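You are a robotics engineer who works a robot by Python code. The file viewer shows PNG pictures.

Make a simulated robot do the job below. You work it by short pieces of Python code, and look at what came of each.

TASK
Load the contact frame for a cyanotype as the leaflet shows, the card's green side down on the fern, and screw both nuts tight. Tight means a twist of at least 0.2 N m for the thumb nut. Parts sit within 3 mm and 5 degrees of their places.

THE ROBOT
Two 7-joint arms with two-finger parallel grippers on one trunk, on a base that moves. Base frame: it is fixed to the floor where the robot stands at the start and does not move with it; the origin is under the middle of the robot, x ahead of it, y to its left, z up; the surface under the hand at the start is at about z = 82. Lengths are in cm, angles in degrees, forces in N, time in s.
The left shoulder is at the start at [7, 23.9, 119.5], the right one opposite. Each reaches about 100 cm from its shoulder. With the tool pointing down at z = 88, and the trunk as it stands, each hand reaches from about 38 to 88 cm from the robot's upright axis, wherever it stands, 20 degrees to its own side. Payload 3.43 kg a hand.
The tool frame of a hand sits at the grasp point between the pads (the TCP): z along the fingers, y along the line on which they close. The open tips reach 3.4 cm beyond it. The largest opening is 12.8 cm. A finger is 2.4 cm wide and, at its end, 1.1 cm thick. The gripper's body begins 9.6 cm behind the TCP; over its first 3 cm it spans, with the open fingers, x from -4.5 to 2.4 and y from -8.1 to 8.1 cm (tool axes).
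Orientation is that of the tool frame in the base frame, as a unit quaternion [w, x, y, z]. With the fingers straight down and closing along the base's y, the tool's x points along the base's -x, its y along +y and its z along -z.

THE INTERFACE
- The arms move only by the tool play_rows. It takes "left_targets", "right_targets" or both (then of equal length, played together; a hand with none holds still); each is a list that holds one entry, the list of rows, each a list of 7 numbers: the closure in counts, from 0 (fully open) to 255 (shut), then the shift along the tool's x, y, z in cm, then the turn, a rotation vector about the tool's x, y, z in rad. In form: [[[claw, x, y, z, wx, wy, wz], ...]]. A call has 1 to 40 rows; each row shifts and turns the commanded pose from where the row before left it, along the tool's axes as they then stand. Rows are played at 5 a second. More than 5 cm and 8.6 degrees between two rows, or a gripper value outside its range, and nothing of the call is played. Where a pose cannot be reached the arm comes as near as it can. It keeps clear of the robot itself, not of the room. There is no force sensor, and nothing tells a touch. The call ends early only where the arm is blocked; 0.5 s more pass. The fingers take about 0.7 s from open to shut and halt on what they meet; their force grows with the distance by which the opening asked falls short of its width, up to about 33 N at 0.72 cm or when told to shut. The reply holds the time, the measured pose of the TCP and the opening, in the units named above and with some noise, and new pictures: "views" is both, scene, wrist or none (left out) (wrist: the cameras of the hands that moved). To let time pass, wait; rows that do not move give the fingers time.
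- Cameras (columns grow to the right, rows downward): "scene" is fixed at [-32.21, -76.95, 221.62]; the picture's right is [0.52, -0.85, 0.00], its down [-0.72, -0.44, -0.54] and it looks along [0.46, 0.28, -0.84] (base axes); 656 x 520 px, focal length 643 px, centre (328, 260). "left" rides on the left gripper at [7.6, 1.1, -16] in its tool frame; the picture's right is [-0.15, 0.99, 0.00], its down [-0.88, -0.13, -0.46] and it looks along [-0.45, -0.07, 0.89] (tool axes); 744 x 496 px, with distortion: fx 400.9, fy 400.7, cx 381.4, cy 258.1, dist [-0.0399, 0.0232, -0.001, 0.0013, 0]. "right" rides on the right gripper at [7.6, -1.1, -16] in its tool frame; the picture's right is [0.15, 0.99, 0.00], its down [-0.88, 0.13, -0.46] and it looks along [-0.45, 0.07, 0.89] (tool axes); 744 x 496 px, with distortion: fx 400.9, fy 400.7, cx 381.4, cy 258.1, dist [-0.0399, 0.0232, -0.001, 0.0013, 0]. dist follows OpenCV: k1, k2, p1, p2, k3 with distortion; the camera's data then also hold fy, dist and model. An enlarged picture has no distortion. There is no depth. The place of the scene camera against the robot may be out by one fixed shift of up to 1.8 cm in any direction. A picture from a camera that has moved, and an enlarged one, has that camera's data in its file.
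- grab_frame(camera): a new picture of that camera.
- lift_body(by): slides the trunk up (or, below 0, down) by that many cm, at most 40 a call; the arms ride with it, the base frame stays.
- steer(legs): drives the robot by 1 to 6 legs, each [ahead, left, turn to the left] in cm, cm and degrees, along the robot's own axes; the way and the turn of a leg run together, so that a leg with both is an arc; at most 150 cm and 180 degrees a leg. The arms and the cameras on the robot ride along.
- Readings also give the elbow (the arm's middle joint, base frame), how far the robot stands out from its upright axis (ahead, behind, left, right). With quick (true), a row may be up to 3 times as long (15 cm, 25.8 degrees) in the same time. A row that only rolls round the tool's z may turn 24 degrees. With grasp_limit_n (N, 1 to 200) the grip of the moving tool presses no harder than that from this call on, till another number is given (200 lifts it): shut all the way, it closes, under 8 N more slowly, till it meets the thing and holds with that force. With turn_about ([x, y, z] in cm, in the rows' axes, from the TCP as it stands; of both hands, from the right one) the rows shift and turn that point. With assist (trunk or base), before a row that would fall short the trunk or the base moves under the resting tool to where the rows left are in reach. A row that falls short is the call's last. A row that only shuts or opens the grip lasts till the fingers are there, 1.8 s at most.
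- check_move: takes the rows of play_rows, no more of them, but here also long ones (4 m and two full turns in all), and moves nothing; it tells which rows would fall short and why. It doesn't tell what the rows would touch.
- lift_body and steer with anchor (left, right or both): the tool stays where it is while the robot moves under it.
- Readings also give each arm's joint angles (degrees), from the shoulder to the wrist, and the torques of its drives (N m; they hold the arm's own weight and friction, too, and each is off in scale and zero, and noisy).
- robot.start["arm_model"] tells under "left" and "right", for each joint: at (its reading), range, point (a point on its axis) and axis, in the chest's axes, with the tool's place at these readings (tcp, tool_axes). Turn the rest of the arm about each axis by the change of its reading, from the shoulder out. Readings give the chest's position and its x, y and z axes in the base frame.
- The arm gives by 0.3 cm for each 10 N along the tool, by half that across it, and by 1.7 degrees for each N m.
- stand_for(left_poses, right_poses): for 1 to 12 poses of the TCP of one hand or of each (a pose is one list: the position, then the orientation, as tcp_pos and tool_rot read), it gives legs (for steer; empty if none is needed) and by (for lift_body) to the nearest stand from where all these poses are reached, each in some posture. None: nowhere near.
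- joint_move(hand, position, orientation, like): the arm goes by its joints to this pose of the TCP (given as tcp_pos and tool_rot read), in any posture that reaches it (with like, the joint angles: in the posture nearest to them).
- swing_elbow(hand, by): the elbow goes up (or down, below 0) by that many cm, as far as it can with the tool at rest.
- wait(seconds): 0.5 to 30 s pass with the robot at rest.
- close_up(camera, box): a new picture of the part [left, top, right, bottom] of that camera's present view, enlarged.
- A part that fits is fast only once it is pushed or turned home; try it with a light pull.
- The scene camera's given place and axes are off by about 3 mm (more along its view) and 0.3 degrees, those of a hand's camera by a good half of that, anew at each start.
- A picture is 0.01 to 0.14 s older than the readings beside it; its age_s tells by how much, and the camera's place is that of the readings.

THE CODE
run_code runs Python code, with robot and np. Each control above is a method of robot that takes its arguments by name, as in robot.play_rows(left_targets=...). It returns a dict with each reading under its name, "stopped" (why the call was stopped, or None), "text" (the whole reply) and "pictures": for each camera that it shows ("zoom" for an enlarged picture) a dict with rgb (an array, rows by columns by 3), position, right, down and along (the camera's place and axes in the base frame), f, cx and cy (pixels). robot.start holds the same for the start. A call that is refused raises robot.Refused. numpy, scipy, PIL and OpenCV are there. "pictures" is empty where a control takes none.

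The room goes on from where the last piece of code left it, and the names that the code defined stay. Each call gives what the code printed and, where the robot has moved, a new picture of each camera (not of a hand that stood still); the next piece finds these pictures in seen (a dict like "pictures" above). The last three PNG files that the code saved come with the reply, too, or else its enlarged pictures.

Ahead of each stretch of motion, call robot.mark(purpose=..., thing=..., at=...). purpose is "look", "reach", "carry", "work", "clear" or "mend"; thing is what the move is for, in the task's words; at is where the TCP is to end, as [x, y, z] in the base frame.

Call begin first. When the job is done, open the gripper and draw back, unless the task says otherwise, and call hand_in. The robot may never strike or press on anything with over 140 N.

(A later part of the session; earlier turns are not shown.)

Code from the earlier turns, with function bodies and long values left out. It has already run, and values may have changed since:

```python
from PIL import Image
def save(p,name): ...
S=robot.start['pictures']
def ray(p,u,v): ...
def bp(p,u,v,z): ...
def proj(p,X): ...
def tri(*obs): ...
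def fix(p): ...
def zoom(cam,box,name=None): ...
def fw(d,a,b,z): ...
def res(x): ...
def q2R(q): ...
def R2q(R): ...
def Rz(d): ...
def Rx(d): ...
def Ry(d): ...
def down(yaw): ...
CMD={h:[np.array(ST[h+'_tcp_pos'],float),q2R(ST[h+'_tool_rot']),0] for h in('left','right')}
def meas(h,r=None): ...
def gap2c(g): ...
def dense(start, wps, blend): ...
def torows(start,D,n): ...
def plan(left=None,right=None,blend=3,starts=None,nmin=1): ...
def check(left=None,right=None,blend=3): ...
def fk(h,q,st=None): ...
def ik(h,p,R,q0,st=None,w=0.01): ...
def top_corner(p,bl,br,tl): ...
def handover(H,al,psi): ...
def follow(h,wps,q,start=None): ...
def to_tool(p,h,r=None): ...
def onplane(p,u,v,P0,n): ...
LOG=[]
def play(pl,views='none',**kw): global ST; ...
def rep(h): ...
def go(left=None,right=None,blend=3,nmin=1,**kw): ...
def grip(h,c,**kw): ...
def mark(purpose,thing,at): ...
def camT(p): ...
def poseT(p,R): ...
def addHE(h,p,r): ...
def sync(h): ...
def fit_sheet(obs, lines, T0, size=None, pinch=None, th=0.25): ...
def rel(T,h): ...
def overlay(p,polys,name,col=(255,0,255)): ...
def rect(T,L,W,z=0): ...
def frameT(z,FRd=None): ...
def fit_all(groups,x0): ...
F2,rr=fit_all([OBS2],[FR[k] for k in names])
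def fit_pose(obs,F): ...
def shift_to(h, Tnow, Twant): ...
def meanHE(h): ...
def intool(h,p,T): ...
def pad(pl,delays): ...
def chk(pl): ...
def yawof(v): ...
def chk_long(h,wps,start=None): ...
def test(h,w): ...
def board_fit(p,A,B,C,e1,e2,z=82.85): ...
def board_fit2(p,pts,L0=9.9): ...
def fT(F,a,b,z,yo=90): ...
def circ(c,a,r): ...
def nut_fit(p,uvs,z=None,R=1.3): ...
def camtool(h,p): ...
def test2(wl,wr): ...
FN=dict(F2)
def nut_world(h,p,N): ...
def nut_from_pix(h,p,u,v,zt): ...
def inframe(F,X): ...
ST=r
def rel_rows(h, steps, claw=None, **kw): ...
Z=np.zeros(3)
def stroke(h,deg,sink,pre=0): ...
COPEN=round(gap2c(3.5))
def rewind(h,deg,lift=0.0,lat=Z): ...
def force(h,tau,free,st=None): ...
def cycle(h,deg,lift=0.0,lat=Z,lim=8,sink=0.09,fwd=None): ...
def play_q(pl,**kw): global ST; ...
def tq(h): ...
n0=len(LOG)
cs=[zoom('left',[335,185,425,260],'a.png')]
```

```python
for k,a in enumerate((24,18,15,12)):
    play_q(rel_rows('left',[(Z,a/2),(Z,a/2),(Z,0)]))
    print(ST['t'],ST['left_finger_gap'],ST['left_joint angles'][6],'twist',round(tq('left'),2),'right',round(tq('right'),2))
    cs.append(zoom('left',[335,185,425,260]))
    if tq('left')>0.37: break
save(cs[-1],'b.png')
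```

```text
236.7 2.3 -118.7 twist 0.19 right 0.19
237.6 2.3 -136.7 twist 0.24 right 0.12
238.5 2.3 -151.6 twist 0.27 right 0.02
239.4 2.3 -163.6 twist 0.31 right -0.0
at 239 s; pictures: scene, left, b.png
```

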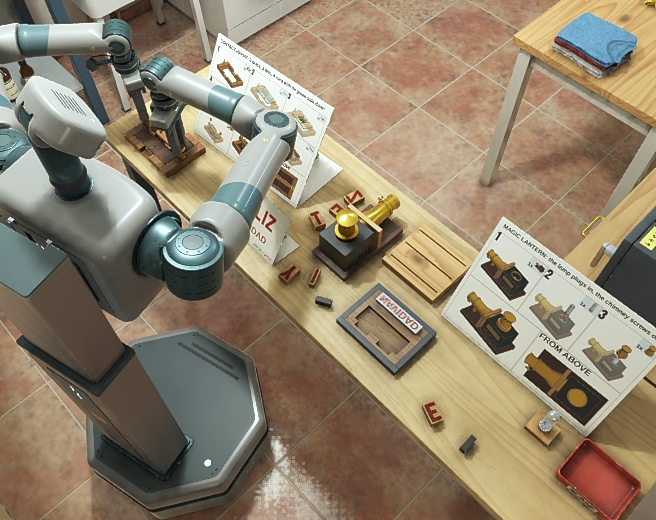

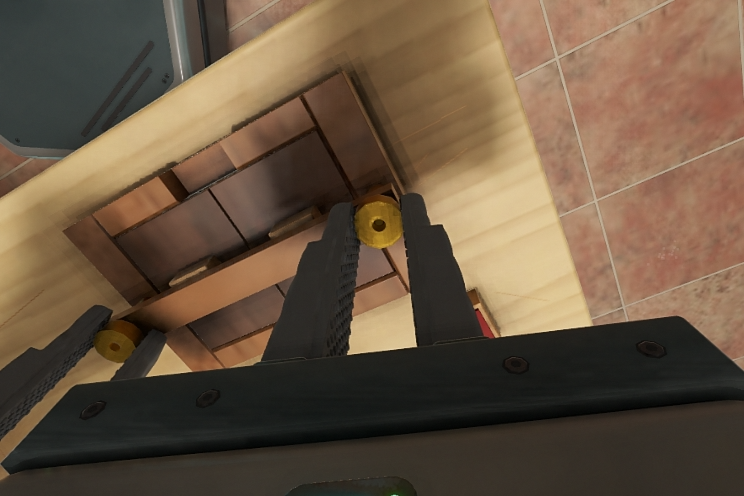

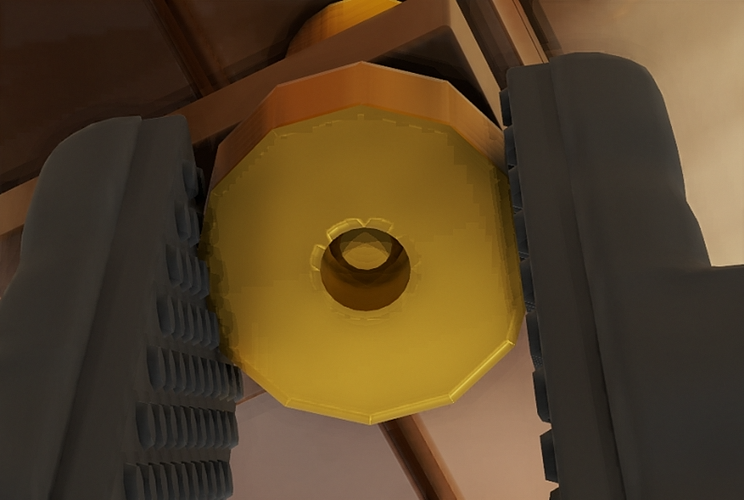

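```python
for h in('right','left'):
    mark('work','thumb nut',CMD[h][0])
    play_q(rewind(h,60)); print(h,'free',ST[h+'_joint torques'][6])
    play_q({h:([[255,0,0,0,0,0,0]],[[CMD[h][0],CMD[h][1],255]])},grasp_limit_n=32)
    z0=zoom(h,[335,185,425,260])
    for a in(14,10,8):
        play_q(rel_rows(h,[(Z,a/2),(Z,a/2),(Z,0)]))
        print(h,ST['t'],ST[h+'_finger_gap'],ST[h+'_joint angles'][6],'twist',round(tq(h),2))
        if tq(h)>0.41: break
    z1=zoom(h,[335,185,425,260])
    Image.fromarray(np.hstack([z0['rgb'][:,100:650],z1['rgb'][:,100:650]])).save(h+'.png')
```

```text
right free -0.1
right 243.1 2.32 123.5 twist 0.1
right 244.0 2.33 133.4 twist 0.33
right 244.9 2.33 141.0 twist 0.35
left free 0.25
left 248.4 2.31 -117.5 twist 0.24
left 249.3 2.33 -127.4 twist 0.28
left 250.1 2.33 -135.7 twist 0.41
at 250 s; pictures: scene, right, left, right.png, left.png
```

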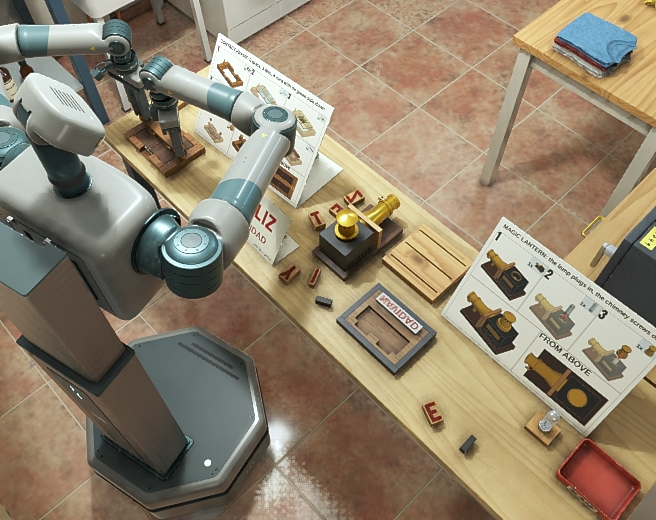

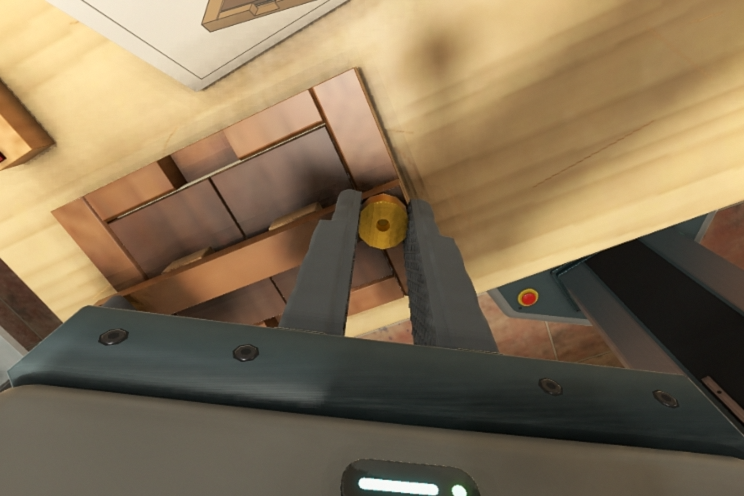

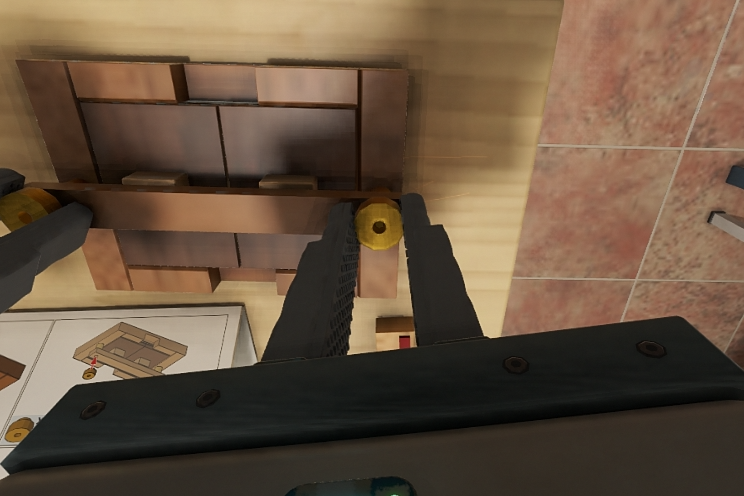

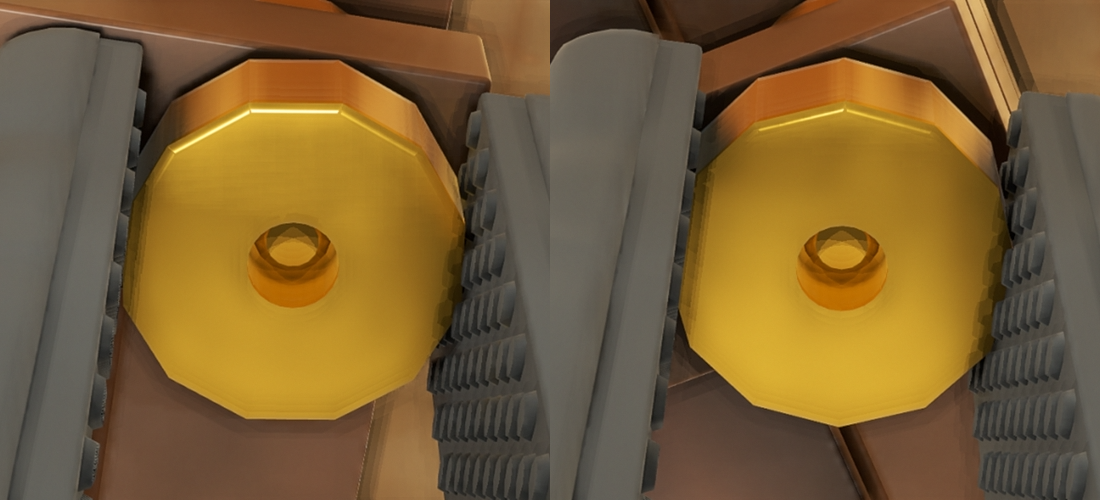

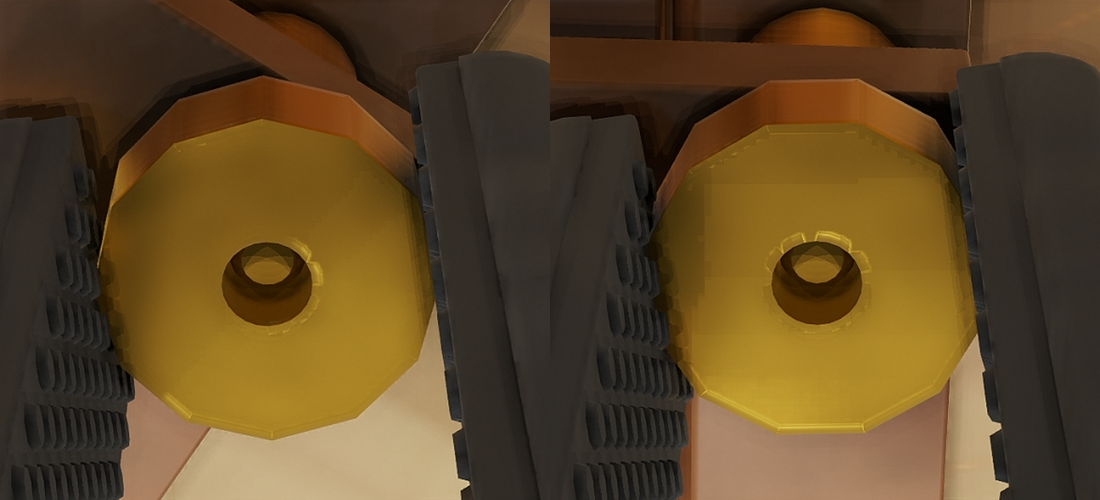

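```python
sync('left');sync('right')
p0,R0=CMD['left'][:2]; q0,Q0=CMD['right'][:2]
pe=np.array([52,45,104.]); qe=np.array([44,10,106.])
mark('clear','thumb nuts',pe)
play_q({h:([[COPEN-10,0,0,0,0,0,0]],[[CMD[h][0],CMD[h][1],COPEN-10]]) for h in('left','right')},grasp_limit_n=200)
print(ST['left_finger_gap'],ST['right_finger_gap'])
pl_=plan(left=[(p0+[0,0,4],R0,None,2),(pe,R0,0)],right=[(q0+[0,0,4],Q0,None,2),(qe,Q0,0)],blend=2)
if chk(pl_):
    r=play(pl_,views='wrist')
    f1=zoom('scene',[115,95,215,190],'a.png'); f2=zoom('left',[60,60,420,320],'b.png')
    Fend=fw(FN,0,0,3); print(proj(r['pictures']['right'],Fend),proj(r['pictures']['left'],Fend))
```

```text
4.02 4.04
8 every row is in reach
left t 253.5 pos [ 52.07  45.22 104.11] err [0.07 0.22 0.11] rot err [-0.22  0.24  0.04] gap 12.82 
   q [92.1, 71.1, -81.1, 109.8, -85.6, 99.9, -146.8] tau [16.52, -0.55, 4.99, 1.2, -0.28, -0.01, 0.29]
right t 253.5 pos [ 43.83  10.08 105.7 ] err [-0.17  0.08 -0.3 ] rot err [-0.15 -0.06 -0.41] gap 12.83 
   q [94.5, 3.2, -80.7, 109.0, -82.8, 97.5, 153.0] tau [25.73, -0.06, 7.26, -1.54, 0.13, 0.09, -0.06]
[[181.91 212.3 ]] [[204.9  186.44]]
at 254 s; pictures: scene, right, left, a.png, b.png
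```

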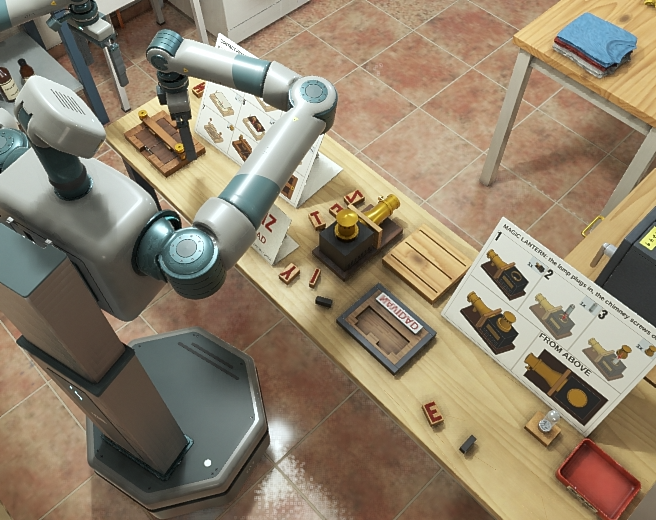

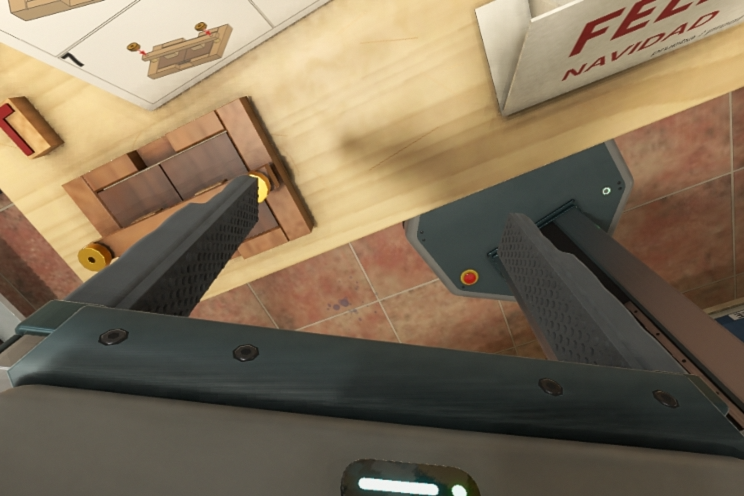

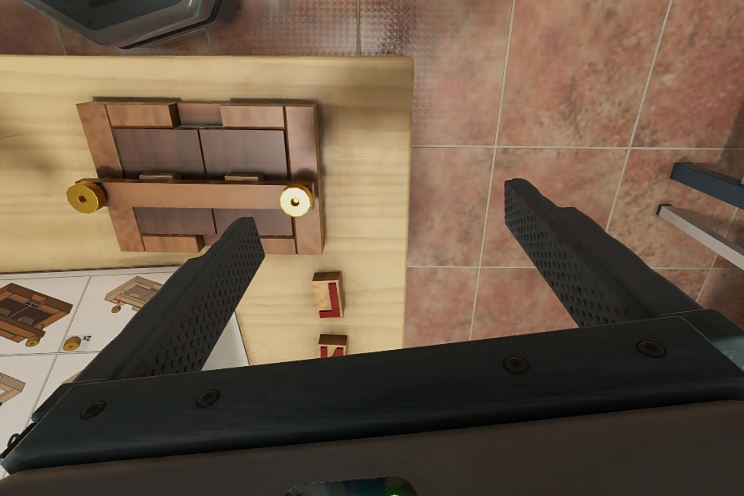

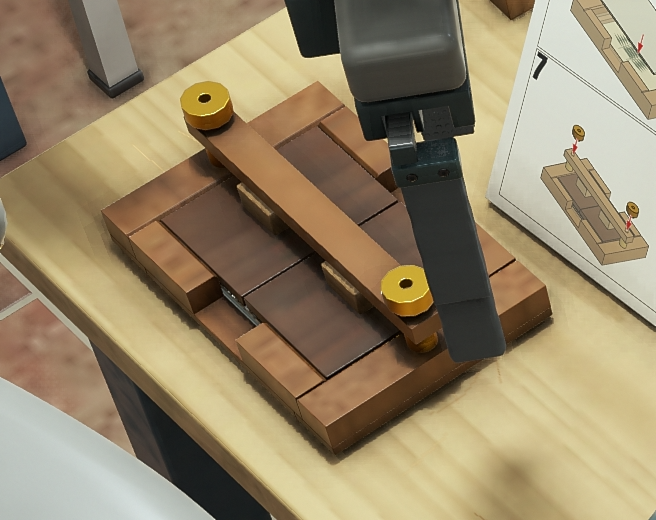

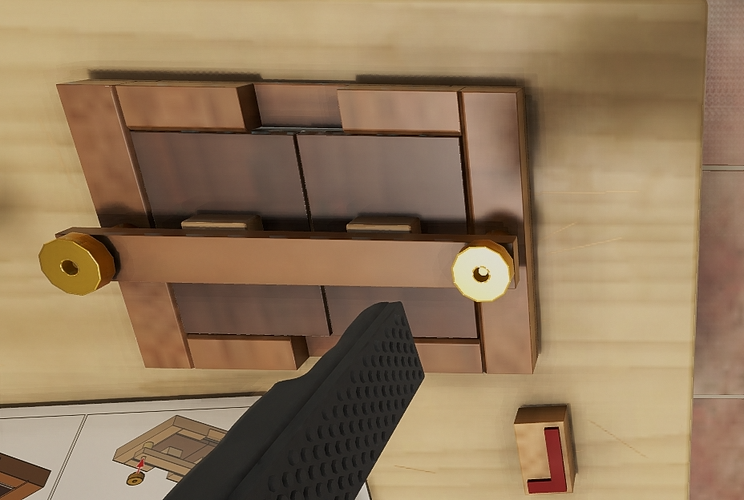

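```python
FE=fit_pose([(f2,56,84,'-La,-Lb,h'),(f2,115,85,'-Pa,-Lb,h'),(f2,459,91,'Pa,-Lb,h'),(f2,517,93,'La,-Lb,h'),(f2,532,374,'La,Lb,h'),(f2,145,367,'-La,Lb,h'),(f2,193,368,'-Pa,Lb,h'),(f2,484,373,'Pa,Lb,h')],F2)
for n,uv in(('right nut',(69,267)),('left nut',(481,274))):
    print(n,inframe(FE,onplane(f2,*uv,fw(FE,0,0,0),Rz(FE['yaw'])@[1,0,0])),inframe(FE,bp(f2,*uv,FE['z0']+6.27)))
print('bar edge',[inframe(FE,bp(f2,*uv,FE['z0']+4.77)) for uv in[(140,281),(440,287)]])
print('board seam',[inframe(FE,bp(f2,*uv,FE['z0']+1.95)) for uv in[(295,134),(330,336)]])
now=robot.grab_frame(camera='scene')['pictures']['scene']['rgb']; st0=S['scene']['rgb']
Image.fromarray(np.hstack([st0,now])).save('a.png')
z=zoom('scene',[125,105,165,140],'b.png'); z=zoom('left',[55,165,135,225],'c.png')
```

```text
pose [ 51.02  28.95 -15.56  82.2 ] res mm [-0.1 -0.2 -0.1 -0.1 -0.2  0.4  0.1 -0.1  0.3 -0.  -0.3  0.1  0.7 -0.  -0.4  0. ]
right nut [-8.93 -0.    6.49] [-9.1   0.08  6.27]
left nut [8.87 0.   6.41] [8.84 0.05 6.27]
bar edge [array([-7.23,  1.21,  4.77]), array([6.56, 1.24, 4.77])]
board seam [array([-0.09, -5.  ,  1.95]), array([-0.21,  5.07,  1.95])]
at 254 s; pictures: a.png, b.png, c.png
```

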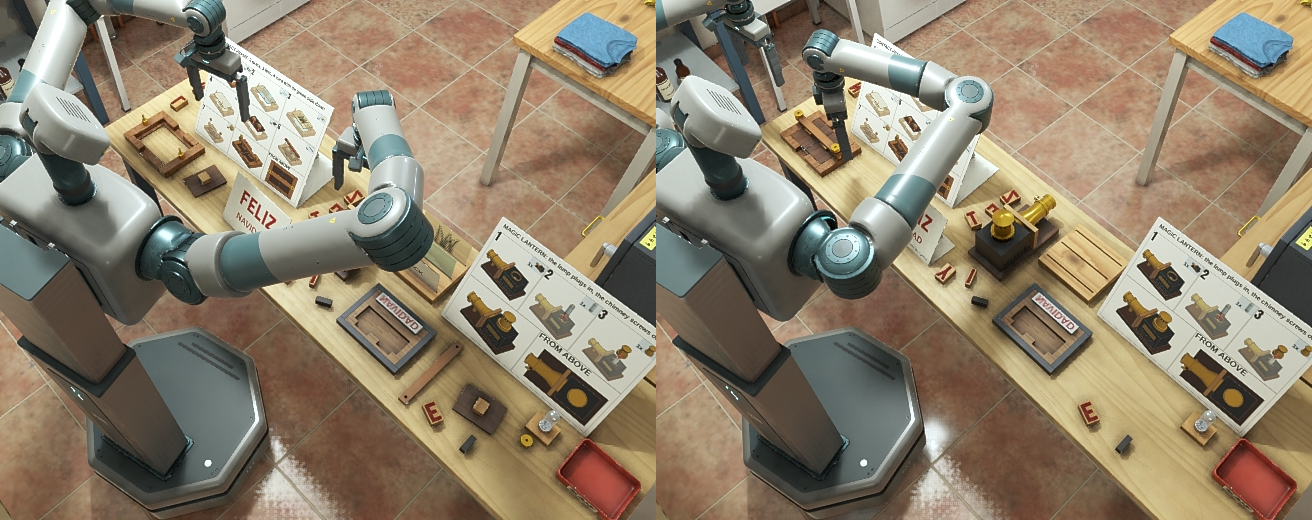

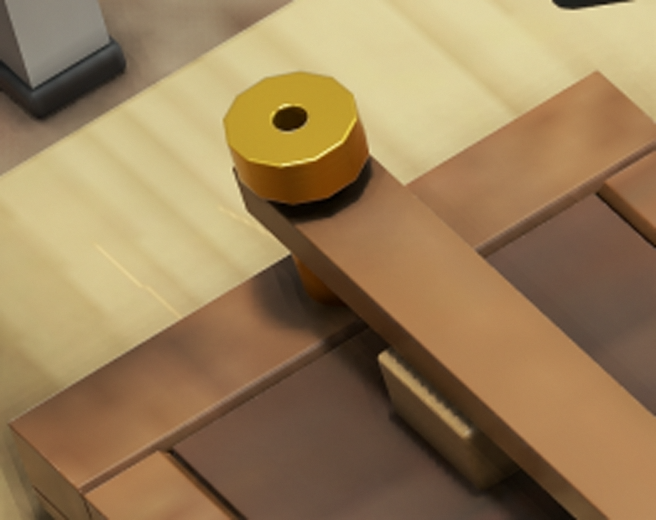

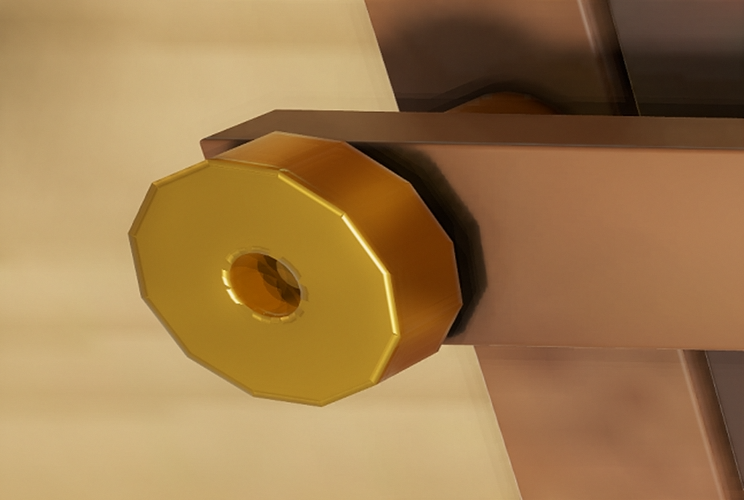

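Request:
hand_in()

```text
Handed in.
```

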